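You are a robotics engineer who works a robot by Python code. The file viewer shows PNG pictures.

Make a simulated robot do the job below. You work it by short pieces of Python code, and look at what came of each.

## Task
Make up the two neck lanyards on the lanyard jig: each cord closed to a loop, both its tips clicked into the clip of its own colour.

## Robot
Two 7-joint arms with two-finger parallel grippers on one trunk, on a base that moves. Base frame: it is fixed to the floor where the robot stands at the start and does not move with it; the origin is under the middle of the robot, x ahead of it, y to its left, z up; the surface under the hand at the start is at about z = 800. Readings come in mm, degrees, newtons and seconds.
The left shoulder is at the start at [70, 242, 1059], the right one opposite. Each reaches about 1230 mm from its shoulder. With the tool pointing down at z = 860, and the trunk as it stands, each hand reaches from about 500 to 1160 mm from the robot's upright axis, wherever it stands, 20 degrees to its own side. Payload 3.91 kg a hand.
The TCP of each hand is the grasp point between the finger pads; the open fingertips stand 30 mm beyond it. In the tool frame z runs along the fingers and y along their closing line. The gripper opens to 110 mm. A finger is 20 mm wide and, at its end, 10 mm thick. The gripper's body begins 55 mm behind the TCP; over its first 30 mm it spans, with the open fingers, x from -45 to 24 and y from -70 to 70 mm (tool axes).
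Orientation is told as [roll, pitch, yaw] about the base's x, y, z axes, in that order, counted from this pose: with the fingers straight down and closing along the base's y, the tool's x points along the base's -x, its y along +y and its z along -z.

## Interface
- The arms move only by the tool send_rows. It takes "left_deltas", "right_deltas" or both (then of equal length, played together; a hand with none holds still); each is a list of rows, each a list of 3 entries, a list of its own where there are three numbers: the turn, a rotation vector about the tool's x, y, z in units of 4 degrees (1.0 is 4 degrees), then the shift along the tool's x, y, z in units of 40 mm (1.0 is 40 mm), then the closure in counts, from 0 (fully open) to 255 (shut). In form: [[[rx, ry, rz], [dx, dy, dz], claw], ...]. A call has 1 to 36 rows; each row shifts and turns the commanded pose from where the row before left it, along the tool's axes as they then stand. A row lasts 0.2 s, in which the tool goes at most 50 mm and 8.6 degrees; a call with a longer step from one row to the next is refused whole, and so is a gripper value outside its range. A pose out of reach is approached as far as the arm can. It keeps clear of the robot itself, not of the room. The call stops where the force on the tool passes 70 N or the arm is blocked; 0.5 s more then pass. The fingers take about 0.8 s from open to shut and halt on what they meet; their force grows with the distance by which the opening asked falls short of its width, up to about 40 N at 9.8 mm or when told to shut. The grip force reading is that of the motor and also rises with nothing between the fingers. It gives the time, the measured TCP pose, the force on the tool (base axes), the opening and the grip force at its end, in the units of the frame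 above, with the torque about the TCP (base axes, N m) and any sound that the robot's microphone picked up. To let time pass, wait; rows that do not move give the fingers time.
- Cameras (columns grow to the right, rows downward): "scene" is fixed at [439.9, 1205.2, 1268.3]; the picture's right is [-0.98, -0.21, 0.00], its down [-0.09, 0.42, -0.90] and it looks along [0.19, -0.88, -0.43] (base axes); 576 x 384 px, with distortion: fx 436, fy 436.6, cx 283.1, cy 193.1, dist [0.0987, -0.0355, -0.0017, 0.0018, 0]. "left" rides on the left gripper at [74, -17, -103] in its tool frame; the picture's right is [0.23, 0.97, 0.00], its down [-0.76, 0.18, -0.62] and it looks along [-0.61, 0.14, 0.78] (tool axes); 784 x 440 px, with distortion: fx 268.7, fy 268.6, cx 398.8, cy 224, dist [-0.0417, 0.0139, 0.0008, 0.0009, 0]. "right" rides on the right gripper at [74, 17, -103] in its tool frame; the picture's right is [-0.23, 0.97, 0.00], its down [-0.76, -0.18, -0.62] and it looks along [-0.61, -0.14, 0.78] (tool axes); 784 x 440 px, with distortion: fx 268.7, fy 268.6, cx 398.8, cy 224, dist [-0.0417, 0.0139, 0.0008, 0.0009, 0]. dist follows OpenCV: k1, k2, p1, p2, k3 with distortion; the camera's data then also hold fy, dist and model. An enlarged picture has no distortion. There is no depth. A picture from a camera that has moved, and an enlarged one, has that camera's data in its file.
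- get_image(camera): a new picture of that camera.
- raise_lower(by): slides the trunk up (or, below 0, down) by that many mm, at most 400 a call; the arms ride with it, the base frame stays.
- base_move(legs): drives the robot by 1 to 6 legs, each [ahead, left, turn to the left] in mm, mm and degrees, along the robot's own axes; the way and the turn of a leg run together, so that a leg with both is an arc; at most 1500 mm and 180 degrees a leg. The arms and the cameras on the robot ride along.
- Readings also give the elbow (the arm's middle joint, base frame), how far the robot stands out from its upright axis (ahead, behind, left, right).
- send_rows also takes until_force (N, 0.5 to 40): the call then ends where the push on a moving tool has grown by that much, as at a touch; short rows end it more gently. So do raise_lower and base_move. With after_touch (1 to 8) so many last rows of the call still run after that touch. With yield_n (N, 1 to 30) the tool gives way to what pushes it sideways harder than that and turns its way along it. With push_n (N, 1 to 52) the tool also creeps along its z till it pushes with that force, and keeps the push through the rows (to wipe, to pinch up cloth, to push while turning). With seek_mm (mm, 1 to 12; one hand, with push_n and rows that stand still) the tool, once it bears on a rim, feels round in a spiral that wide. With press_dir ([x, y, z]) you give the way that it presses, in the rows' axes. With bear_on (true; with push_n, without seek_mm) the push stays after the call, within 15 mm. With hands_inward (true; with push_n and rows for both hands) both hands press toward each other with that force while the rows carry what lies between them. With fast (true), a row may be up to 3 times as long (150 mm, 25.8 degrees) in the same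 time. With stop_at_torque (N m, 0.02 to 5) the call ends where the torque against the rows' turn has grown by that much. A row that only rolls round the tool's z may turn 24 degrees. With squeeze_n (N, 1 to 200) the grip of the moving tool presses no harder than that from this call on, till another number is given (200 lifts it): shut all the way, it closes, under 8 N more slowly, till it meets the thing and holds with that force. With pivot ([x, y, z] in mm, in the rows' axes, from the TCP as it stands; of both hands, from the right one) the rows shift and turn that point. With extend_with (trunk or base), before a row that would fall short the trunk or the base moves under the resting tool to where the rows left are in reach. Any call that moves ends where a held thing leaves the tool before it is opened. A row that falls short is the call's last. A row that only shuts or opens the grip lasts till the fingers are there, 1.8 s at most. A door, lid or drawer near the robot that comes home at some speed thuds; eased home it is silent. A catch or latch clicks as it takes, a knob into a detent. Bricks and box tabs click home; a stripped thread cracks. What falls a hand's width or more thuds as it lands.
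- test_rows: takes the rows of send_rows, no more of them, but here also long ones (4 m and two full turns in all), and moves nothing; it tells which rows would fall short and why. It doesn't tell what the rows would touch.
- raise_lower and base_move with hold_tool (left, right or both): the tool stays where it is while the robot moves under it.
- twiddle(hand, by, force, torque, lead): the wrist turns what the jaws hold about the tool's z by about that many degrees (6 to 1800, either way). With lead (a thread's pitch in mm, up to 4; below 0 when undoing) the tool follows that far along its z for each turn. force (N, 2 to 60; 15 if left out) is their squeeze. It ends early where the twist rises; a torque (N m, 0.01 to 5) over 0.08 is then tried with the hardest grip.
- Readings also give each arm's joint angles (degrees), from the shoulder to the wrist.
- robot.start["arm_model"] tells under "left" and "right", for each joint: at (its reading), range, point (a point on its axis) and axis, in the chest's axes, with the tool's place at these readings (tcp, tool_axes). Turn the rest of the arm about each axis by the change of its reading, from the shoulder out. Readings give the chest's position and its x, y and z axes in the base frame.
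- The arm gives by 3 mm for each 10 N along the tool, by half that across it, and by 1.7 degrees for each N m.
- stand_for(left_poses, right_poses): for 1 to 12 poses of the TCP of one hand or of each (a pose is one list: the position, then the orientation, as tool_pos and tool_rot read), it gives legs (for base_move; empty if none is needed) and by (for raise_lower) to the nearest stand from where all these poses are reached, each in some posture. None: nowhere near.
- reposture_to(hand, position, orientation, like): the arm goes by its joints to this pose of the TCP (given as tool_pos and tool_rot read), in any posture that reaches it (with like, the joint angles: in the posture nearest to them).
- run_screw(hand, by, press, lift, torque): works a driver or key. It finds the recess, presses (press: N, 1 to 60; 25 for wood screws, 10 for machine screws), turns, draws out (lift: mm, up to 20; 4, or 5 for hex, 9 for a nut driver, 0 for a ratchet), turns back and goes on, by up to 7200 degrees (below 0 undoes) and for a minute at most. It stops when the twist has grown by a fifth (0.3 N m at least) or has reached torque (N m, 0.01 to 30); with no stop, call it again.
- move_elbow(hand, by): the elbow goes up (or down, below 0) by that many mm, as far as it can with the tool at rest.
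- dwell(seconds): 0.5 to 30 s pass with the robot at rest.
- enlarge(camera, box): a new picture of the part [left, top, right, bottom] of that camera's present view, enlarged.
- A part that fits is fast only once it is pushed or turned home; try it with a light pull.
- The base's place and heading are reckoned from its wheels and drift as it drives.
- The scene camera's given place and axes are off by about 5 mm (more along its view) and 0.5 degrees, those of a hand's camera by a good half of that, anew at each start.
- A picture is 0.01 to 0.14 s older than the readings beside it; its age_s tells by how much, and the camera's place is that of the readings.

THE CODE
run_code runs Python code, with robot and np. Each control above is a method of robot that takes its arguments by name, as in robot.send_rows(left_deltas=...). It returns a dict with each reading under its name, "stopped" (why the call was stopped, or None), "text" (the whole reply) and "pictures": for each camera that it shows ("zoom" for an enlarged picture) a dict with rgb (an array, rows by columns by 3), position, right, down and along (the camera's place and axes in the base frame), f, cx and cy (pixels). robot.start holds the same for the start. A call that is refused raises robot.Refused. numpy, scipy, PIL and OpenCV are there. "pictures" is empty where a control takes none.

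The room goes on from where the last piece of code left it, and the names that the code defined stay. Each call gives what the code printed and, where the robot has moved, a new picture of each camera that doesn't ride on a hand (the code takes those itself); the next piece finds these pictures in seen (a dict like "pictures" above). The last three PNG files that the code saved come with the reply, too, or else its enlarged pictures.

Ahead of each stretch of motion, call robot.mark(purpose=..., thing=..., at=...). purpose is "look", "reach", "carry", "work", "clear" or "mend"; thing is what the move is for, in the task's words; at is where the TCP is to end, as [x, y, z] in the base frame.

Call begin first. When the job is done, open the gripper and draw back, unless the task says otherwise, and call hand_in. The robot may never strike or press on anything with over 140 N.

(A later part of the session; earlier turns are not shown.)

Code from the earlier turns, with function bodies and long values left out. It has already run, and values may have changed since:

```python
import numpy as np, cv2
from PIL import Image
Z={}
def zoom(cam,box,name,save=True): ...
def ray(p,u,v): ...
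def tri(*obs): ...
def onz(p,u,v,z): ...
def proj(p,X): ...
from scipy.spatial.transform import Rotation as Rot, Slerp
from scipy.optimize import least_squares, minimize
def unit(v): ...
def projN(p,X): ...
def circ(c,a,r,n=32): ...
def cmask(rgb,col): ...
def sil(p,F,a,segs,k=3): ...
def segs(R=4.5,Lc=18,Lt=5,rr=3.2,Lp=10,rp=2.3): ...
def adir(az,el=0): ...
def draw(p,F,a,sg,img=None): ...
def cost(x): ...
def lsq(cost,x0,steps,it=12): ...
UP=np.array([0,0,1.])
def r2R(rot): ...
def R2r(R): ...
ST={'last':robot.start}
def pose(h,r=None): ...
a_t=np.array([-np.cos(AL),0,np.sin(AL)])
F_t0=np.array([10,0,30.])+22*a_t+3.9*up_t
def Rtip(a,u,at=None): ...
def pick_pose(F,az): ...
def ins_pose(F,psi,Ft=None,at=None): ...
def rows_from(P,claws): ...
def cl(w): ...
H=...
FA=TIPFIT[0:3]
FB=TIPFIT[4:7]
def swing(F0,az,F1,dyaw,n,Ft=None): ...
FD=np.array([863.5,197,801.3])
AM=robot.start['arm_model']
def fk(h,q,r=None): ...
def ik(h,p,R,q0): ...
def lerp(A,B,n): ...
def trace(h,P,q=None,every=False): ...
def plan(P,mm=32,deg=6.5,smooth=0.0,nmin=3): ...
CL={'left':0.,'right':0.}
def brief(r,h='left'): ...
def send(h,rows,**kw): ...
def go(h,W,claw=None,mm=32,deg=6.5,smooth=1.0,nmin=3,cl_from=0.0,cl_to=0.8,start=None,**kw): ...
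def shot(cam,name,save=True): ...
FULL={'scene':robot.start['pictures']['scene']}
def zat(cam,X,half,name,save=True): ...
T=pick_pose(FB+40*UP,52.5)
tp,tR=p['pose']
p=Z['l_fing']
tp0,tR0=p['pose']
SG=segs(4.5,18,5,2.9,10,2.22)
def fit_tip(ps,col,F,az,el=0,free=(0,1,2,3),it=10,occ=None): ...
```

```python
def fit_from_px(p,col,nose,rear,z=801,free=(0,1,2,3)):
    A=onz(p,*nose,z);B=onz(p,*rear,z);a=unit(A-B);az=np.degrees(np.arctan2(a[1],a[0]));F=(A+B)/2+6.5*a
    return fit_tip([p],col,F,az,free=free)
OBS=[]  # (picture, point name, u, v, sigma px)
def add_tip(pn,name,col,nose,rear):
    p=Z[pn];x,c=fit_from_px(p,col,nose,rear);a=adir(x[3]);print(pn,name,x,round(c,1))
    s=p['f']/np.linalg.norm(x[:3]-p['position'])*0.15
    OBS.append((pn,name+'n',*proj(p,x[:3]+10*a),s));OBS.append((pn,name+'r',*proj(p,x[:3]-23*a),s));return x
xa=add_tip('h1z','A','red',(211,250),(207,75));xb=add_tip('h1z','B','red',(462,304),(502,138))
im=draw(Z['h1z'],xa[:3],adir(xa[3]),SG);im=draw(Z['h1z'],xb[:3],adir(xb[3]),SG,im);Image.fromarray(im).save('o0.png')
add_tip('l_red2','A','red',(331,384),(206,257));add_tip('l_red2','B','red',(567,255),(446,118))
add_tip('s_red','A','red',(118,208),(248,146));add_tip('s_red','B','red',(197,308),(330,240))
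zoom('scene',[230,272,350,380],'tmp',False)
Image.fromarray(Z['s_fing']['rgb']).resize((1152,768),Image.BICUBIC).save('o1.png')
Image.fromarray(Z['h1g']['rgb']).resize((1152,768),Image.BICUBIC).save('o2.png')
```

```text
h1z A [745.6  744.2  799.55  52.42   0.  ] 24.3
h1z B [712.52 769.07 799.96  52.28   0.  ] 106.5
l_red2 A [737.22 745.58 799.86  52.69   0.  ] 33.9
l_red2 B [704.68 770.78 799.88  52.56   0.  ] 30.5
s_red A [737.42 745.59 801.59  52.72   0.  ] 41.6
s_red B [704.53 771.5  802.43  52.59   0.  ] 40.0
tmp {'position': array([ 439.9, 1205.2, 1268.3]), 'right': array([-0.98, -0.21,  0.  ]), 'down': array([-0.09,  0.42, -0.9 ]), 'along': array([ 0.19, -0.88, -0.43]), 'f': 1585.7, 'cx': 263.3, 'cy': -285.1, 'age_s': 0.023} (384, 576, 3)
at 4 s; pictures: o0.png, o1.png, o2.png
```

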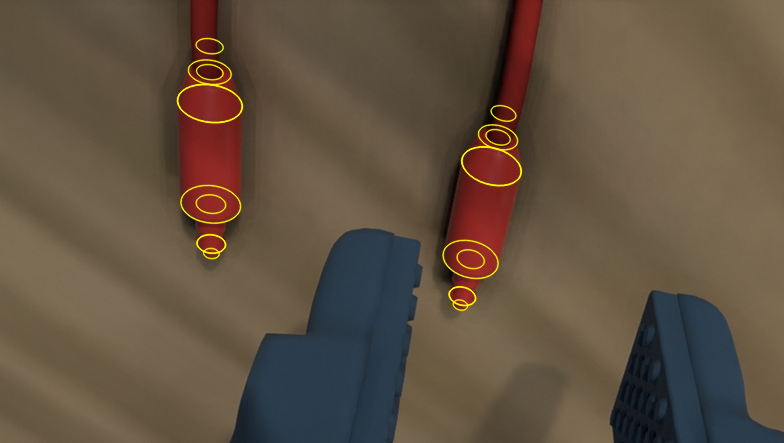

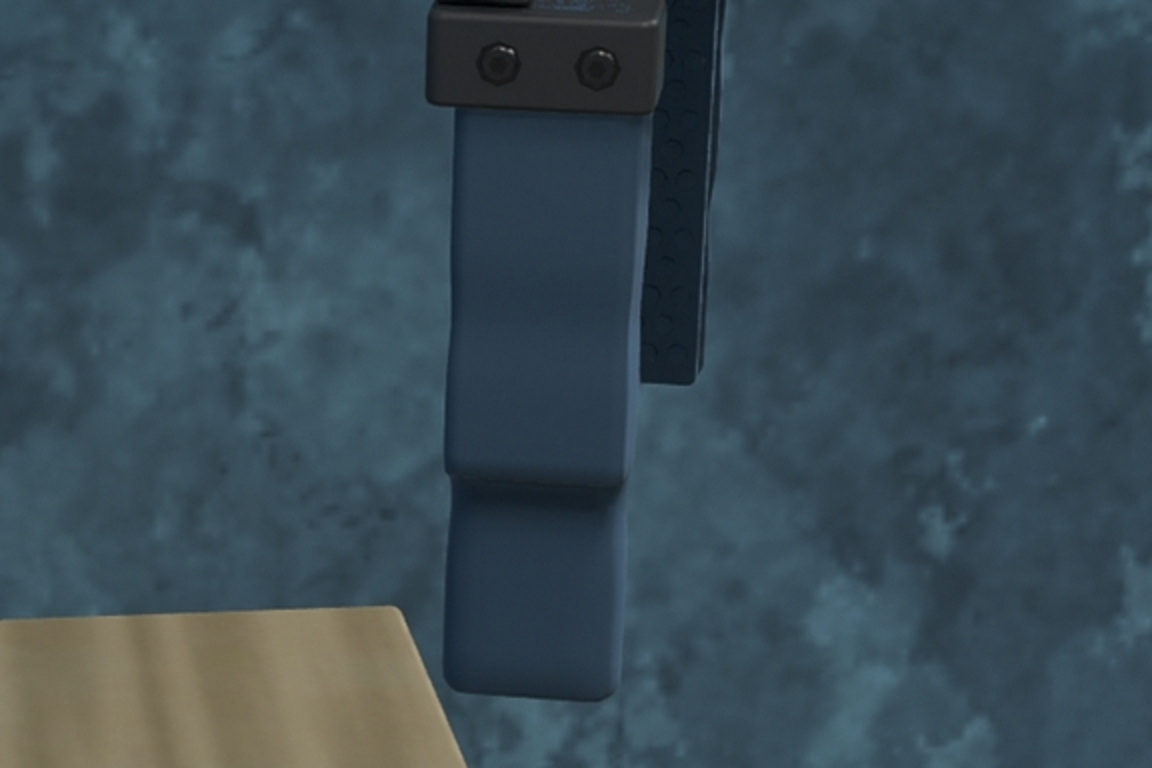

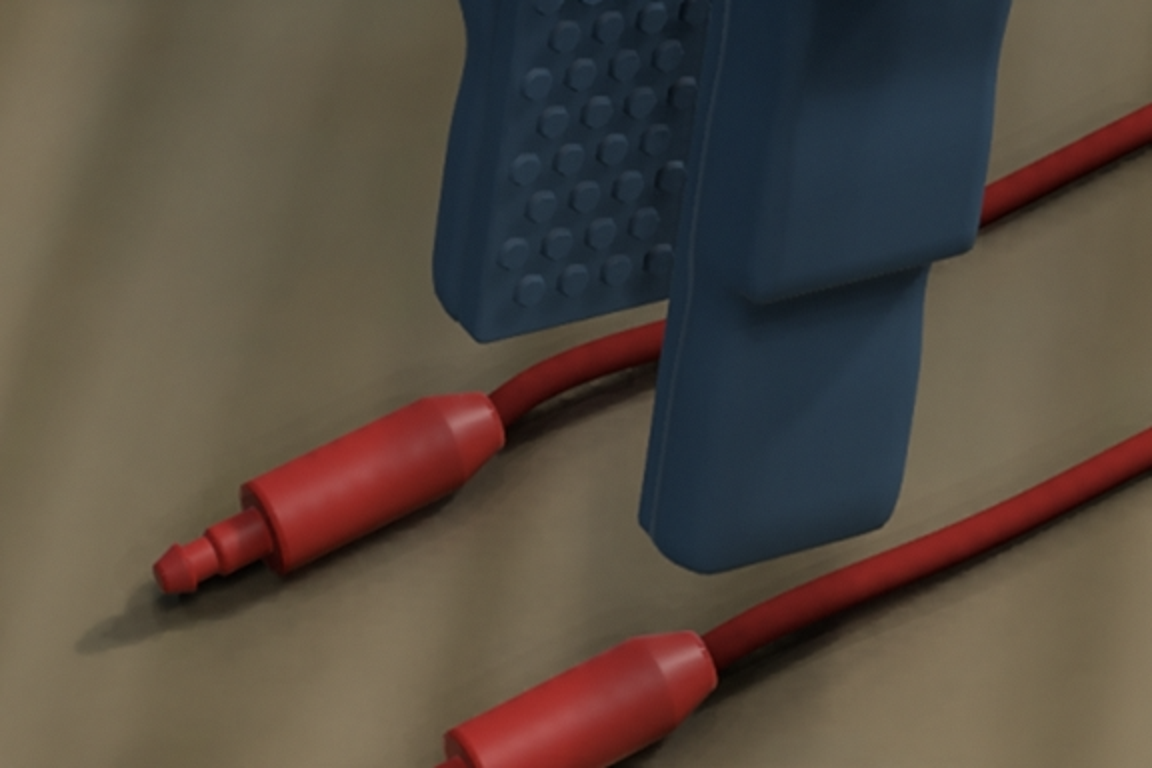

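```python
for n in('s_jig','s_red','s_fing','s_blue','z0'): Z[n]['pose']=pose('left',robot.start);Z[n]['cam']='scene'
def refine_hole(p,u,v,rad):
    g=p['rgb'].astype(float).max(2);yy,xx=np.mgrid[:g.shape[0],:g.shape[1]]
    for _ in range(4):
        m=(xx-u)**2+(yy-v)**2<rad**2;lo=np.percentile(g[m],5);w=np.clip((lo+55-g)/30,0,1)*m
        u,v=(w*xx).sum()/w.sum(),(w*yy).sum()/w.sum()
    return u,v
for n,a,b in [('b1',(181,322),(267.5,35.5)),('b2',(273,316.5),(271.5,70.5)),('r1',(569,298),(287.5,197.5)),('r2',(664,292),(293.5,243.5))]:
    a=refine_hole(Z['l_jig'],*a,14);b=refine_hole(Z['s_jig'],*b,8);print(n,np.round(a,1),np.round(b,1))
    OBS+=[('l_jig',n,*a,0.6),('s_jig',n,*b,0.5)]
# finger corners: (picture, sx, sy, width, u, v, sigma)
FO=[('h1z',1,-1,28.1,421,238.5,2),('h1z',1,1,28.1,652,289,2),('h1z',-1,1,28.1,610,422,2),
    ('l_fing',1,1,109.8,351,39,2),('l_fing',-1,1,109.8,300.5,138,2),
    ('h1g',-1,-1,28.1,239,172,2),('h1g',-1,1,28.1,318.5,263,2),('s_fing',1,-1,109.8,349,192.5,2)]
CAL={'left':np.zeros(6),'scene':np.zeros(6)}
def corr(p,e=None,dp=0,dr=None):
    e=CAL[p['cam']] if e is None else e
    M=np.stack([p['right'],p['down'],p['along']],1);M=Rot.from_matrix(M).as_matrix()
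    M2=M@Rot.from_rotvec(e[3:],degrees=True).as_matrix()
    if dr is not None: M2=Rot.from_rotvec(dr,degrees=True).as_matrix()@M2
    q=dict(p);q.update(position=p['position']+M@e[:3]+dp,right=M2[:,0],down=M2[:,1],along=M2[:,2]);return q
PT={**{k:v.copy() for k,v in H.items()},'An':FA+10*adir(52.5),'Ar':FA-23*adir(52.5),'Bn':FB+10*adir(52.5),'Br':FB-23*adir(52.5)}
EXTRA=[]
def bundle(verbose=True):
    names=sorted({o[1] for o in OBS});key=lambda n:tuple(Z[n]['pose'][0])
    keys=sorted({key(o[0]) for o in OBS if Z[o[0]]['cam']=='left'}|{key(o[0]) for o in FO})
    def unpack(x):
        return {'left':x[:6],'scene':x[6:12]},x[12:15],dict(zip(names,x[15:15+3*len(names)].reshape(-1,3))),dict(zip(keys,x[15+3*len(names):].reshape(-1,9)))
    def res(x):
        cal,fg,pt,ps=unpack(x);out=[]
        def cam(n):
            p=Z[n]
            return corr(p,cal['left'],ps[key(n)][:3],ps[key(n)][3:6]) if p['cam']=='left' else corr(p,cal['scene'])
        cams={n:cam(n) for n in {o[0] for o in OBS}|{o[0] for o in FO}}
        for n,k,u,v,s in OBS: out+=list((proj(cams[n],pt[k])-[u,v])/s)
        for n,sx,sy,w,u,v,s in FO:
            tp,tR=Z[n]['pose'];d=ps[key(n)];tR=Rot.from_rotvec(d[3:6],degrees=True).as_matrix()@tR
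            out+=list((proj(cams[n],tp+d[:3]+d[6:]+tR@[sx*(10+fg[0]),sy*(w/2+fg[1]),30+fg[2]])-[u,v])/s)
        out+=list(cal['left']/[3,3,3,.4,.4,.4])+list(cal['scene']/[5,5,8,.5,.5,.5])+list((fg-[0,.5,0])/[.4,.5,.4])
        for d in ps.values(): out+=list(d/[.4,.4,.4,.1,.1,.1,.5,.5,.5])
        for k in names:
            if k.endswith('n') and k[:-1]+'r' in pt: out+=[(np.linalg.norm(pt[k]-pt[k[:-1]+'r'])-33)/.4,(pt[k][2]-pt[k[:-1]+'r'][2])/.3]
        out+=[(pt['An'][2]-pt['Bn'][2])/.3]+[(pt[k][2]-pt['r1'][2])/.2 for k in('r2','b1','b2')]
        for f in EXTRA: out+=list(f(pt))
        return np.array(out)
    x0=np.r_[CAL['left'],CAL['scene'],0,0,0,np.ravel([PT[k] for k in names]),np.zeros(9*len(keys))]
    s=least_squares(res,x0,loss='soft_l1',f_scale=2);cal,fg,pt,ps=unpack(s.x);CAL.update(cal);PT.update(pt)
    sd=np.sqrt(np.diag(np.linalg.inv(s.jac.T@s.jac)));_,_,sp,_=unpack(sd)
    if verbose:
        print('cost',round(s.cost,1),'n',len(s.fun),'cal',cal,'finger',fg)
        for k in names: print(' ',k,pt[k],'+-',sp[k])
        r=s.fun[:2*(len(OBS)+len(FO))].reshape(-1,2)
        for o,e in zip(OBS+FO,r):
            if abs(e).max()>2: print('  res',o[:3],e)
    return ps
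ps=bundle();print(ps)
```

```text
Traceback (most recent call last):
  File "code12", line 1, in <module>
    for n in('s_jig','s_red','s_fing','s_blue','z0'): Z[n]['pose']=pose('left',robot.start);Z[n]['cam']='scene'
                                                      ~^^^
KeyError: 'z0'
at 4 s; pictures: none, as the robot has not moved
```

```python
def refine_hole(p,u,v,rad):
    g=p['rgb'].astype(float).max(2);yy,xx=np.mgrid[:g.shape[0],:g.shape[1]]
    for _ in range(4):
        m=(xx-u)**2+(yy-v)**2<rad**2;lo=np.percentile(g[m],5);w=np.clip((lo+55-g)/30,0,1)*m
        u,v=(w*xx).sum()/w.sum(),(w*yy).sum()/w.sum()
    return u,v
for n,a,b in [('b1',(181,322),(267.5,35.5)),('b2',(273,316.5),(271.5,70.5)),('r1',(569,298),(287.5,197.5)),('r2',(664,292),(293.5,243.5))]:
    a=refine_hole(Z['l_jig'],*a,14);b=refine_hole(Z['s_jig'],*b,8);print(n,np.round(a,1),np.round(b,1))
    OBS+=[('l_jig',n,*a,0.6),('s_jig',n,*b,0.5)]
FO=[('h1z',1,-1,28.1,421,238.5,2),('h1z',1,1,28.1,652,289,2),('h1z',-1,1,28.1,610,422,2),
    ('l_fing',1,1,109.8,351,39,2),('l_fing',-1,1,109.8,300.5,138,2),
    ('h1g',-1,-1,28.1,239,172,2),('h1g',-1,1,28.1,318.5,263,2),('s_fing',1,-1,109.8,349,192.5,2)]
CAL={'left':np.zeros(6),'scene':np.zeros(6)}
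def corr(p,e=None,dp=0,dr=None):
    e=CAL[p['cam']] if e is None else e
    M=np.stack([p['right'],p['down'],p['along']],1);M=Rot.from_matrix(M).as_matrix()
    M2=M@Rot.from_rotvec(e[3:],degrees=True).as_matrix()
    if dr is not None: M2=Rot.from_rotvec(dr,degrees=True).as_matrix()@M2
    q=dict(p);q.update(position=p['position']+M@e[:3]+dp,right=M2[:,0],down=M2[:,1],along=M2[:,2]);return q
PT={**{k:v.copy() for k,v in H.items()},'An':FA+10*adir(52.5),'Ar':FA-23*adir(52.5),'Bn':FB+10*adir(52.5),'Br':FB-23*adir(52.5)}
EXTRA=[]
def bundle(verbose=True):
    names=sorted({o[1] for o in OBS});key=lambda n:tuple(Z[n]['pose'][0])
    keys=sorted({key(o[0]) for o in OBS if Z[o[0]]['cam']=='left'}|{key(o[0]) for o in FO})
    def unpack(x):
        return {'left':x[:6],'scene':x[6:12]},x[12:15],dict(zip(names,x[15:15+3*len(names)].reshape(-1,3))),dict(zip(keys,x[15+3*len(names):].reshape(-1,9)))
    def res(x):
        cal,fg,pt,ps=unpack(x);out=[]
        def cam(n):
            p=Z[n]
            return corr(p,cal['left'],ps[key(n)][:3],ps[key(n)][3:6]) if p['cam']=='left' else corr(p,cal['scene'])
        cams={n:cam(n) for n in {o[0] for o in OBS}|{o[0] for o in FO}}
        for n,k,u,v,s in OBS: out+=list((proj(cams[n],pt[k])-[u,v])/s)
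        for n,sx,sy,w,u,v,s in FO:
            tp,tR=Z[n]['pose'];d=ps[key(n)];tR=Rot.from_rotvec(d[3:6],degrees=True).as_matrix()@tR
            out+=list((proj(cams[n],tp+d[:3]+d[6:]+tR@[sx*(10+fg[0]),sy*(w/2+fg[1]),30+fg[2]])-[u,v])/s)
        out+=list(cal['left']/[3,3,3,.4,.4,.4])+list(cal['scene']/[5,5,8,.5,.5,.5])+list((fg-[0,.5,0])/[.4,.5,.4])
        for d in ps.values(): out+=list(d/[.4,.4,.4,.1,.1,.1,.5,.5,.5])
        for k in names:
            if k.endswith('n') and k[:-1]+'r' in pt: out+=[(np.linalg.norm(pt[k]-pt[k[:-1]+'r'])-33)/.4,(pt[k][2]-pt[k[:-1]+'r'][2])/.3]
        out+=[(pt['An'][2]-pt['Bn'][2])/.3]+[(pt[k][2]-pt['r1'][2])/.2 for k in('r2','b1','b2')]
        for f in EXTRA: out+=list(f(pt))
        return np.array(out)
    x0=np.r_[CAL['left'],CAL['scene'],0,0,0,np.ravel([PT[k] for k in names]),np.zeros(9*len(keys))]
    s=least_squares(res,x0,loss='soft_l1',f_scale=2);cal,fg,pt,ps=unpack(s.x);CAL.update(cal);PT.update(pt)
    sd=np.sqrt(np.diag(np.linalg.inv(s.jac.T@s.jac)));_,_,sp,_=unpack(sd)
    if verbose:
        print('cost',round(s.cost,1),'n',len(s.fun),'cal',cal,'finger',fg)
        for k in names: print(' ',k,pt[k],'+-',sp[k])
        r=s.fun[:2*(len(OBS)+len(FO))].reshape(-1,2)
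        for o,e in zip(OBS+FO,r):
            if abs(e).max()>2: print('  res',o[:3],e)
    return ps
ps=bundle();print(ps)
```

```text
b1 [180.9 322.2] [267.   35.1]
b2 [273.2 316.5] [271.4  69.9]
r1 [569.2 298.1] [287.2 196.8]
r2 [663.6 292.2] [293. 243.]
cost 7.8 n 97 cal {'left': array([ 1.53,  3.28, -0.07, -0.46, -0.18,  0.17]), 'scene': array([-1.9 , -2.94, -0.66, -0.18, -0.35,  0.36])} finger [-0.04  0.73  0.02]
  An [751.2  755.07 803.34] +- [0.74 0.69 0.85]
  Ar [730.99 728.92 803.26] +- [0.72 0.67 0.85]
  Bn [718.52 780.35 803.37] +- [0.67 0.66 0.82]
  Br [698.24 754.19 803.29] +- [0.64 0.63 0.81]
  b1 [559.5 679.  859.9] +- [0.56 0.57 0.74]
  b2 [552.88 700.95 859.91] +- [0.54 0.57 0.74]
  r1 [531.96 770.62 859.88] +- [0.54 0.65 0.74]
  r2 [525.38 792.56 859.86] +- [0.56 0.7  0.76]
{(np.float64(493.0), np.float64(606.7), np.float64(1076.8)): array([ 0.12,  0.01,  0.04, -0.01, -0.07, -0.04, -0.31,  0.22, -0.06]), (np.float64(690.2), np.float64(754.7), np.float64(868.2)): array([-0.14, -0.01, -0.06, -0.03,  0.03,  0.03,  0.25,  0.15,  0.09])}
at 4 s; pictures: none, as the robot has not moved
```

```python
def tipF(k):
    a=unit(PT[k+'n']-PT[k+'r']);return (PT[k+'n']+PT[k+'r'])/2+6.5*a,np.degrees(np.arctan2(a[1],a[0]))
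FB,azB=tipF('B');FA,azA=tipF('A');print(FB,azB,FA,azA)
T=pick_pose(FB,azB)
robot.mark(purpose='reach',thing='red cord tip',at=T[0].tolist())
go('left',[pick_pose(FB+12*UP,azB),T],claw=cl(22),mm=10,smooth=1.0)
shot('left','h2',False);shot('scene','s',False)
q=corr(zat('left',FB-10*adir(azB),60,'h2z',False));Image.fromarray(draw(q,FB,adir(azB),SG)).save('o0.png')
zat('scene',FB-10*adir(azB),45,'h2s');
```

```text
[712.36 772.41 803.34] 52.22940499601395 [745.07 747.14 803.32] 52.30178749300828
t 5.5 stopped None pos [700.0, 755.8, 832.9] rot [0.0, -15.4, 52.3] F [0.0, -0.3, 0.7] M [-0.03, -0.04, 0.01] w 22.2 gf 0.1 q [-46.2, 99.6, 36.7, 95.6, 80.9, -72.8, 67.5] elbow [169.2, 771.4, 1113.7]
   > left joints allow a turn about the tool's z of: [240.0, -100.0]
  rows 6 err [-0.04 -0.72  1.89] [ 0.32 -0.24  0.07]
at 6 s; pictures: scene, o0.png, h2s.png
```

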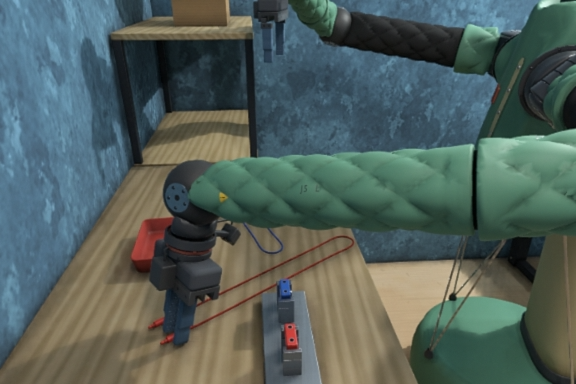

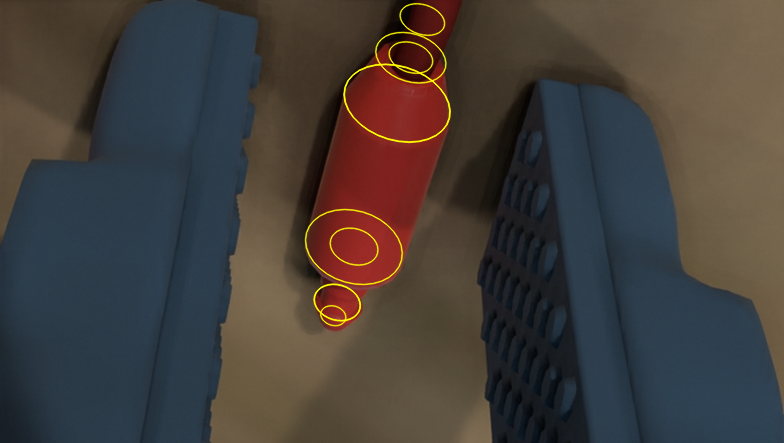

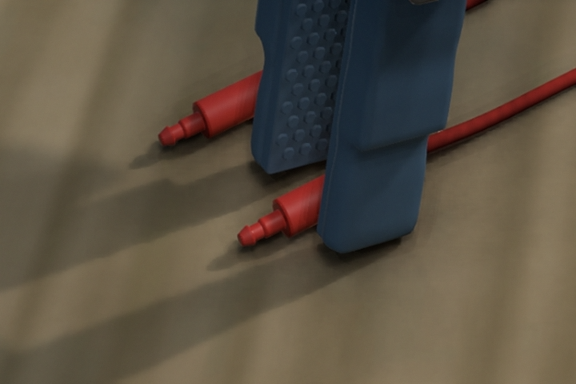

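```python
p=Z['h2z'];tp,tR=p['pose']
print('cam in tool',tR.T@(p['position']-tp),tR.T@p['right'],tR.T@p['down'],tR.T@p['along'])
r=robot.get_image(camera='left');print(r.keys());print(r['text'])
x,c=fit_tip([corr(p)],'red',FB,azB);print(x,c,'in tool',tR.T@(x[:3]-tp),'planned',F_t0)
for n in('h2z','h2s'):
  for sx in(10,-10):
    for sy in(-11.8,11.8): print(n,sx,sy,proj(corr(Z[n]),tp+tR@[sx,sy,30]))
print(proj(corr(Z['h2s']),PT['Bn']),proj(corr(Z['h2s']),PT['An']))
```

```text
cam in tool [  73.32  -17.05 -100.17] [ 0.23  0.97 -0.  ] [-0.76  0.18 -0.62] [-0.61  0.14  0.78]
dict_keys(['stopped', 'text', 'taken', 'pictures'])
taken
[711.59 771.19 805.15  52.64   0.  ] 630.7561590322492 in tool [-11.2    0.24  31.87] planned [-12.26   0.    31.93]
h2z 10 -11.8 [262.8   14.41]
h2z 10 11.8 [544.46  75.02]
h2z -10 -11.8 [222.04 223.35]
h2z -10 11.8 [482.48 274.68]
h2s 10 -11.8 [346.83 150.69]
h2s 10 11.8 [396.2  207.17]
h2s -10 -11.8 [267.83 172.02]
h2s -10 11.8 [316.2  230.25]
[240.32 240.61] [160.82 140.43]
at 6 s; pictures: none, as the robot has not moved
```

```python
def rel(h,d,claw=None):
    p,R=pose(h);return [[0,0,0],(R.T@np.array(d,float)/40).tolist(),CL[h] if claw is None else claw]
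robot.mark(purpose='reach',thing='red cord tip',at=(pose('left')[0]-1.5*UP).tolist())
r=send('left',[rel('left',[0,0,-1.5],cl(19)),rel('left',[0,0,0],cl(14)),rel('left',[0,0,0],255),rel('left',[0,0,0],255),rel('left',[0,0,0],255)])
shot('left','h3',False);shot('scene','s',False)
p=zat('left',FB-10*adir(azB),60,'h3z');tp,tR=p['pose'];print('cam in tool',tR.T@(p['position']-tp))
zat('scene',FB-10*adir(azB),45,'h3s');
```

```text
t 6.8 stopped None pos [700.4, 756.1, 830.1] rot [0.0, -15.1, 52.3] F [-0.7, -0.3, 0.0] M [-0.02, -0.02, -0.01] w 7.8 gf 40.1 q [-46.3, 99.7, 36.6, 95.5, 81.1, -72.6, 67.4] elbow [173.6, 770.0, 1114.9]
   > left joints allow a turn about the tool's z of: [240.0, -100.0]
cam in tool [  72.47  -17.11 -103.24]
at 7 s; pictures: scene, h3z.png, h3s.png
```

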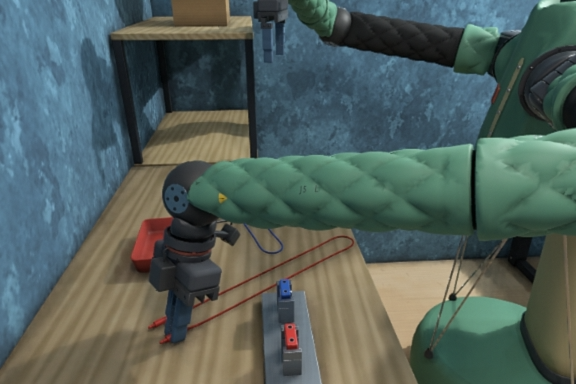

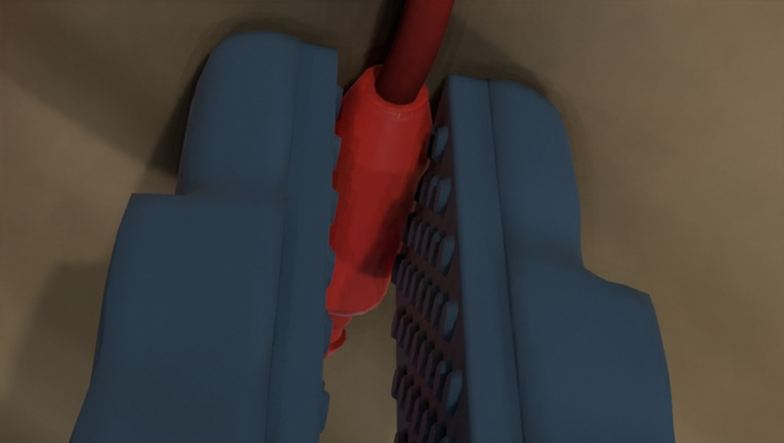

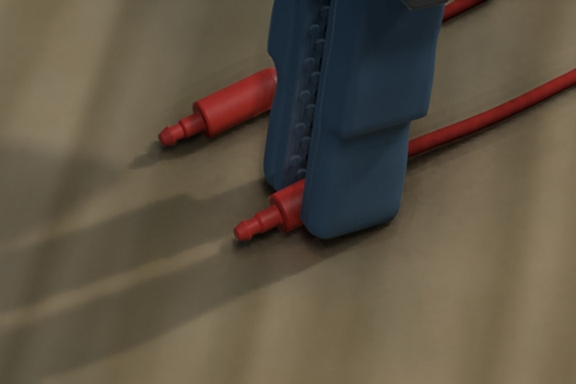

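```python
def camtool(p,h='left'):
    "tool pose as the hand camera's data tell it"
    Mt=np.array([[0.2273,0.9739,0],[-0.7622,0.1778,-0.6224],[-0.6061,0.1414,0.7827]]).T
    M=np.stack([p['right'],p['down'],p['along']],1);R=Rot.from_matrix(M@Mt.T).as_matrix()
    return p['position']-R@CAMT,R
CAMT=np.array([73.3,-16.5,-101.3])
def best(p=None):
    p=p or robot.get_image(camera='left')['pictures']['left']
    a=pose('left');b=camtool(p);return (a[0]+b[0])/2,Rot.from_matrix([a[1],b[1]]).mean().as_matrix()
for n in('l_jig','h1z','h2z','h3z'):
    a=Z[n]['pose'];b=camtool(Z[n]);print(n,a[0],b[0]-a[0],Rot.from_matrix(b[1]@a[1].T).as_rotvec(degrees=True))
L0=robot.start['pictures'].get('left') or Z['l_jig']
def carry(start,az,dyaw,pts,Ft,at=None,s0=0.08):
    "waypoints: the barrel's face runs through pts while the tip turns pin-down"
    pts=np.array([start[0]+start[1]@Ft]+list(pts));d=np.r_[0,np.cumsum(np.linalg.norm(np.diff(pts,axis=0),axis=1))];d/=d[-1];W=[]
    for t in np.linspace(0,1,25)[1:]:
        F=np.array([np.interp(t,d,pts[:,k]) for k in range(3)]);s=np.clip((t-s0)/(0.95-s0),0,1)
        y=az+dyaw*s;R=Rtip(adir(y,-90*s),adir(y,90-90*s),at);W.append((F-R@Ft,R))
    return W
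S=best();PSI=335
W=carry(S,azB,PSI-180-azB,[FB+[0,3,30],[665,830,878],[585,825,892],PT['r1']+24*UP],F_t0)
Q=plan([S]+W,30,6.5,1.0);print(len(Q),robot.test_rows(left_deltas=rows_from(Q,[255]*40))['text'])
for p,R in Q[::3]: print((p+R@F_t0).round(),(p+R@[74,-17,-103]).round(),(p+R@[-45,0,-70]).round())
robot.mark(purpose='carry',thing='red cord tip',at=W[-1][0].tolist())
go('left',W,claw=255,mm=30,start=S)
shot('left','h4');shot('scene','s',False)
zat('left',PT['r1']+10*UP,70,'h4z');zat('scene',PT['r1']+10*UP,45,'h4s');
```

```text
l_jig [ 493.   606.7 1076.8] [-0.4  1.  -0.8] [-0.   0.1 -0. ]
h1z [690.2 754.7 868.2] [-0.13 -0.12 -0.07] [ 0.01 -0.16  0.  ]
h2z [700.  755.8 832.9] [ 0.3   0.18 -0.95] [0.1  0.01 0.2 ]
h3z [700.4 756.1 830.1] [0.76 0.31 2.65] [ 0.28 -0.17  0.08]
26 every row is in reach
[713. 772. 804.] [654. 668. 911.] [716. 776. 911.]
[708. 780. 836.] [666. 680. 955.] [716. 794. 942.]
[691. 800. 854.] [683. 719. 993.] [702. 836. 954.]
[673. 821. 871.] [ 686.  772. 1023.] [676. 879. 961.]
[647. 829. 881.] [ 666.  817. 1041.] [633. 903. 957.]
[615. 827. 887.] [ 622.  851. 1046.] [577. 909. 944.]
[585. 822. 891.] [ 565.  874. 1042.] [522. 900. 928.]
[561. 801. 888.] [ 505.  865. 1025.] [477. 865. 903.]
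[538. 777. 885.] [ 448.  838. 1004.] [441. 823. 880.]
t 12.2 stopped None pos [508.8, 780.5, 903.2] rot [1.2, 74.8, 156.2] F [0.4, 0.8, 0.3] M [0.02, 0.02, 0.01] w 7.8 gf 40.1 q [-39.5, 51.9, 59.3, 107.9, 118.0, -53.2, 129.1] elbow [-109.8, 687.5, 808.5]
   > left joints allow a turn about the tool's z of: [310.0, -60.0]
  rows 25 err [ 1.91 -1.81 -0.79] [-0.2   0.31  0.04]
at 12 s; pictures: scene, h4.png, h4z.png, h4s.png
```

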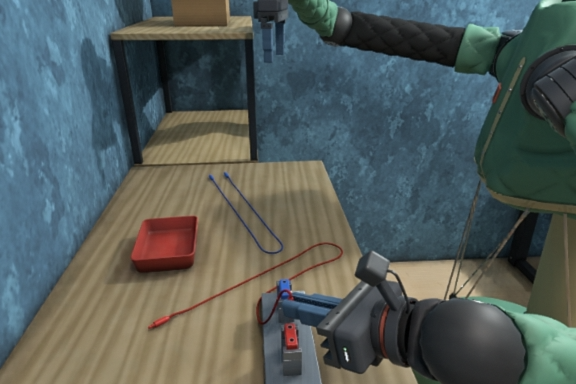

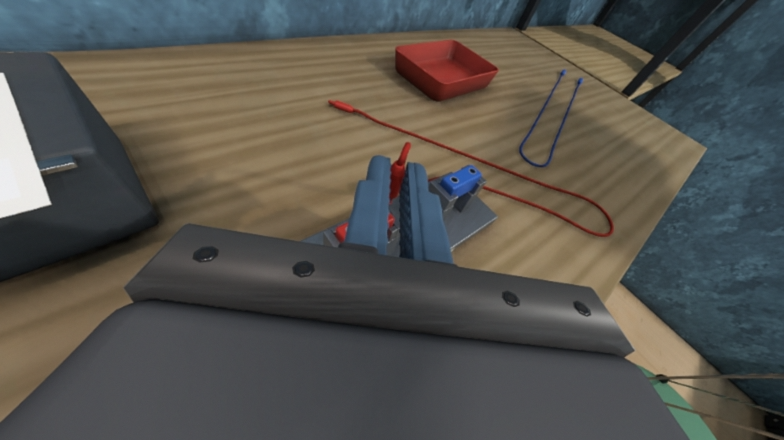

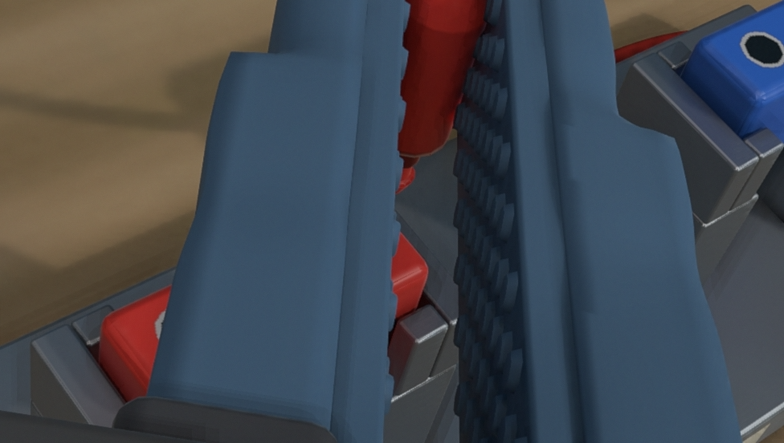

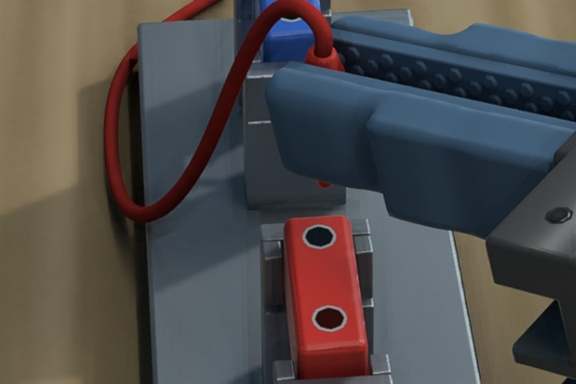

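```python
def up2(p,k=2,name='o0'): Image.fromarray(p['rgb']).resize((p['rgb'].shape[1]*k,p['rgb'].shape[0]*k),Image.BICUBIC).save(name+'.png')
p=zat('left',(PT['b1']+PT['b2'])/2,60,'h4b');q=corr(p)
for k in('b1','b2'):
    uv=proj(q,PT[k]);print(k,uv,refine_hole(p,*uv,22))
p=zat('left',PT['r1']+32*UP,60,'h4t',False);up2(p,2,'o0')
p=zat('scene',PT['r1']+22*UP,42,'h4u',False);up2(p,2,'o1');q=corr(p)
for k in('r1','r2'): print(k,proj(q,PT[k]))
tp,tR=best();print(tp,tp+tR@F_t0,PT['r1'])
for n in('h4t','h4u'): print(n,proj(corr(Z[n]),tp+tR@(F_t0+10*a_t)),proj(corr(Z[n]),tp+tR@(F_t0-23*a_t)))
```

```text
b1 [441.22 155.06] (np.float64(430.22642767492937), np.float64(163.96681832444307))
b2 [324.99 210.95] (np.float64(313.28351118991066), np.float64(220.69477804168199))
r1 [320.67 285.78]
r2 [331.59 373.19]
[507.4  781.19 902.9 ] [532.37 769.45 882.7 ] [531.96 770.62 859.88]
h4t [350.12 305.95] [425.65  44.84]
h4u [320.01 229.75] [318.55  92.94]
at 12 s; pictures: h4b.png, o0.png, o1.png
```

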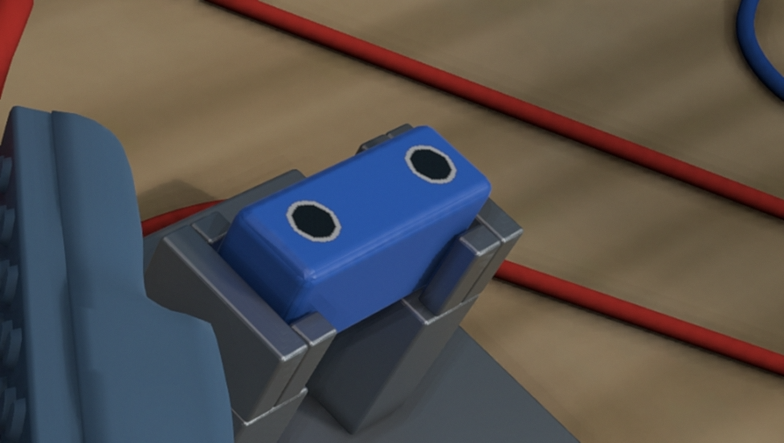

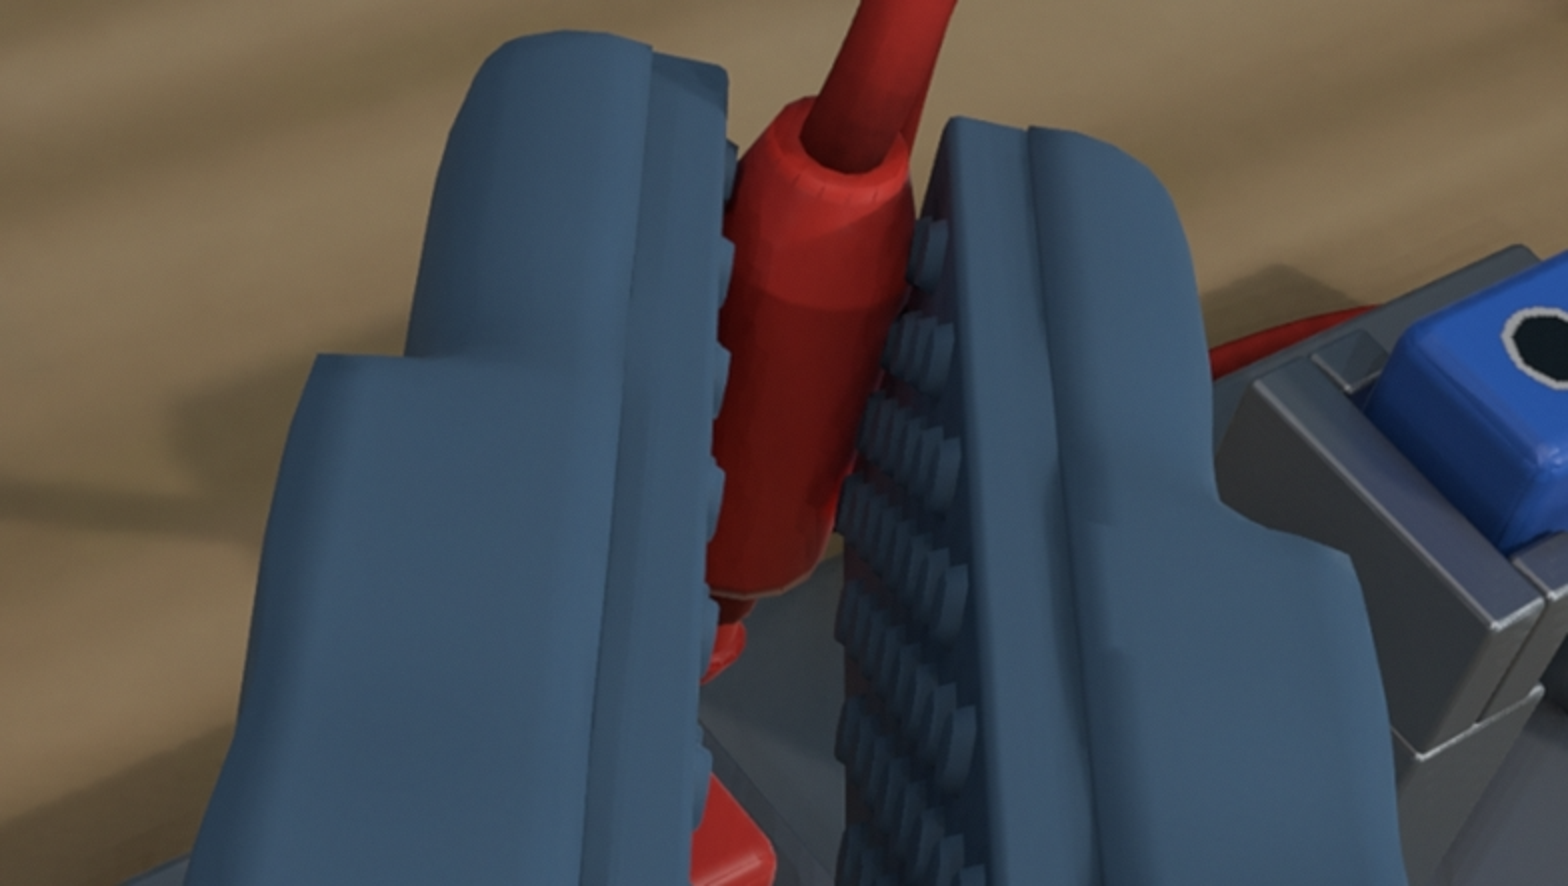

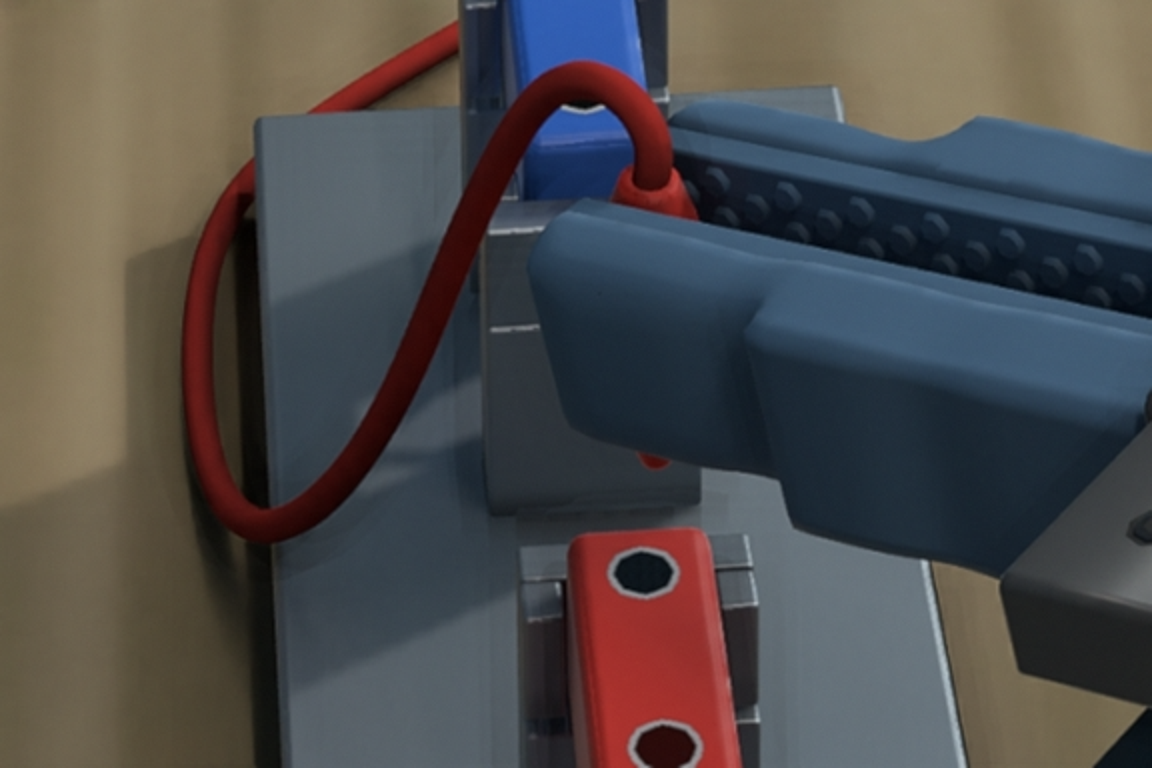

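```python
MT=Rot.from_matrix(np.array([[0.2273,0.9739,0],[-0.7622,0.1778,-0.6224],[-0.6061,0.1414,0.7827]]).T).as_matrix()
BP={}
def key(n): return tuple(np.round(Z[n]['pose'][0],1))
def bestpose(n):
    k=key(n)
    if k not in BP:
        p=[q for m,q in Z.items() if q.get('cam')=='left' and key(m)==k][0];a=p['pose'];b=camtool(p)
        BP[k]=((a[0]+b[0])/2,Rot.from_matrix([a[1],b[1]]).mean().as_matrix())
    return BP[k]
PS={}
def tool(n,ps=None):
    d=(PS if ps is None else ps).get(key(n),np.zeros(6));tp,tR=bestpose(n)
    return tp+d[:3],Rot.from_rotvec(d[3:6],degrees=True).as_matrix()@tR
def cam(n,cal=None,ps=None):
    p=Z[n];cal=cal or CAL
    if p['cam']=='scene': return corr(p,cal['scene'])
    tp,tR=tool(n,ps);M=tR@MT;q=dict(p);q.update(position=tp+tR@CAMT,right=M[:,0],down=M[:,1],along=M[:,2]);return corr(q,cal['left'])
HELD=[]  # (picture, name): a tip between the fingers
def bundle(show=None):
    names=sorted({o[1] for o in OBS})
    keys=sorted({key(o[0]) for o in OBS if Z[o[0]]['cam']=='left'}|{key(o[0]) for o in FO})
    def unpack(x):
        return {'left':x[:6],'scene':x[6:12]},x[12:15],dict(zip(names,x[15:15+3*len(names)].reshape(-1,3))),dict(zip(keys,x[15+3*len(names):].reshape(-1,6)))
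    pics={o[0] for o in OBS}|{o[0] for o in FO}
    def res(x):
        cal,fg,pt,ps=unpack(x);out=[]
        cams={n:cam(n,cal,ps) for n in pics}
        for n,k,u,v,s in OBS: out+=list((proj(cams[n],pt[k])-[u,v])/s)
        for n,sx,sy,w,u,v,s in FO:
            tp,tR=tool(n,ps);out+=list((proj(cams[n],tp+tR@[sx*(10+fg[0]),sy*(w/2+fg[1]),30+fg[2]])-[u,v])/s)
        out+=list(cal['left']/[3,3,3,.4,.4,.4])+list(cal['scene']/[5,5,8,.5,.5,.5])+list((fg-[0,.5,0])/[.4,.5,.4])
        for d in ps.values(): out+=list(d/[.6,.6,.6,.1,.1,.1])
        for k in names:
            if k.endswith('n') and k[:-1]+'r' in pt: out+=[(np.linalg.norm(pt[k]-pt[k[:-1]+'r'])-33)/.4,(pt[k][2]-pt[k[:-1]+'r'][2])/.3,(pt[k][2]-pt['An'][2])/.3]
        out+=[(pt[k][2]-pt['r1'][2])/.2 for k in('r2','b1','b2')]
        for n,k in HELD:
            tp,tR=tool(n,ps);out+=[(np.linalg.norm(pt[k+'N']-pt[k+'R'])-33)/.4,(pt[k+'N']-tp)@tR[:,1]/.4,(pt[k+'R']-tp)@tR[:,1]/.3]
        return np.array(out)
    x0=np.r_[CAL['left'],CAL['scene'],0,.7,0,np.ravel([PT[k] for k in names]),np.ravel([PS.get(k,np.zeros(6)) for k in keys])]
    s=least_squares(res,x0,loss='soft_l1',f_scale=2,max_nfev=15);cal,fg,pt,ps=unpack(s.x);CAL.update(cal);PT.update(pt);PS.update(ps)
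    print('cost',round(s.cost,1),'n',len(s.fun),'cal',cal,'finger',fg)
    for k in (names if show is None else show): print(' ',k,pt[k])
    for o,e in zip(OBS+FO,s.fun[:2*(len(OBS)+len(FO))].reshape(-1,2)):
        if abs(e).max()>2: print('  res',o[:3],e)
def held(n,k,hole):
    tp,tR=tool(n);N,Rr=PT[k+'N'],PT[k+'R'];a=unit(N-Rr);F=N-10*a
    print('axis',a,'F in tool',tR.T@(F-tp),'axis in tool',tR.T@a,'nose - hole',N-PT[hole],'tool',tp,'corr',PS[key(n)])
    return tR.T@(F-tp),tR.T@a
for k in('b1','b2'): OBS.append(('h4b',k,*refine_hole(Z['h4b'],*proj(corr(Z['h4b']),PT[k]),22),1.2))
OBS.append(('h4u','r1',*refine_hole(Z['h4u'],321,286,15),1))
OBS+=[('h4t','T1R',425.3,73.8,2),('h4t','T1N',348.5,332,4),('h4u','T1R',326,92,1.5),('h4u','T1N',327,229,1.5)]
FO+=[('h4t',1,-1,7.8,363.5,33.5,2),('h4t',1,1,7.8,475.5,58,2)]
tp,tR=best();PT['T1N']=tp+tR@(F_t0+10*a_t);PT['T1R']=tp+tR@(F_t0-23*a_t);HELD.append(('h4t','T1'))
bundle();Ft,at=held('h4t','T1','r1')
for i,n in enumerate(('h4t','h4u')):
    a=unit(PT['T1N']-PT['T1R']);Image.fromarray(draw(cam(n),PT['T1N']-10*a,a,SG[:-1])).save(f'o{i}.png')
```

```text
cost 12.1 n 119 cal {'left': array([ 1.52,  2.98, -0.69, -0.47, -0.1 ,  0.21]), 'scene': array([-1.01, -2.31, -0.82, -0.14, -0.42,  0.4 ])} finger [-0.11  0.8  -0.05]
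  An [751.2  755.31 803.45]
  Ar [731.01 729.13 803.34]
  Bn [718.48 780.64 803.49]
  Br [698.21 754.44 803.39]
  T1N [530.92 769.   872.48]
  T1R [531.05 768.99 905.49]
  b1 [559.44 679.15 859.85]
  b2 [552.81 701.16 859.87]
  r1 [531.78 770.94 859.89]
  r2 [525.2  792.94 859.91]
axis [-0.  0. -1.] F in tool [-12.54   0.24  31.17] axis in tool [-0.97 -0.01  0.26] nose - hole [-0.87 -1.94 12.59] tool [506.84 780.64 902.76] corr [-0.56 -0.55 -0.15 -0.01  0.02 -0.05]
at 12 s; pictures: o0.png, o1.png
```

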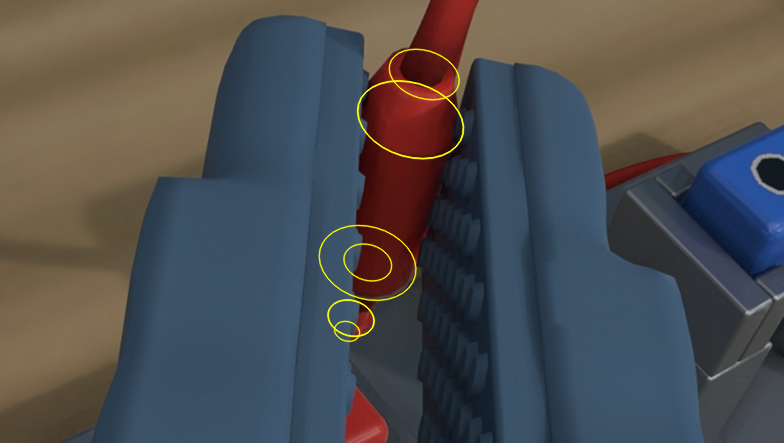

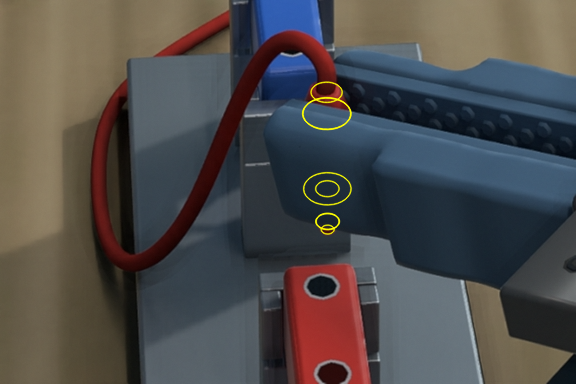

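```python
def shift(h,ds,claw=None,**kw):
    R=best()[1];rows=[[[0,0,0],(R.T@np.array(d,float)/40).tolist(),CL[h] if claw is None else claw] for d in ds]
    return send(h,rows,**kw)
e=PT['r1']-PT['T1N']
robot.mark(purpose='carry',thing='red cord tip',at=(best()[0]+e+1.0*UP).tolist())
shift('left',[[e[0]*.6,e[1]*.6,-4],[e[0]*.4,e[1]*.4,-5],[0,0,e[2]+9+1.0]])
shot('left','h5',False);shot('scene','s',False)
zat('left',PT['r1']+16*UP,60,'h5t');p=zat('scene',PT['r1']+12*UP,42,'h5u',False);up2(p,2,'o1')
p=zat('left',(PT['b1']+PT['b2'])/2,60,'h5b',False)
for k in('b1','b2'):
    uv=proj(cam('h5b'),PT[k]);print(k,uv,refine_hole(p,*uv,22))
print(best()[0])
```

```text
t 13.3 stopped None pos [508.1, 781.7, 892.2] rot [1.2, 74.8, 156.1] F [-0.8, 0.5, -0.7] M [0.01, 0.0, 0.04] w 7.8 gf 39.8 q [-39.5, 51.4, 58.3, 107.3, 118.4, -53.0, 127.6] elbow [-111.7, 686.2, 806.2]
   > left joints allow a turn about the tool's z of: [300.0, -60.0]
b1 [427.42 162.22] (np.float64(417.53741470520595), np.float64(154.9083033044545))
b2 [309.99 217.61] (np.float64(299.72113829190187), np.float64(210.20187514443234))
[507.42 783.36 892.07]
at 13 s; pictures: scene, h5t.png, o1.png
```

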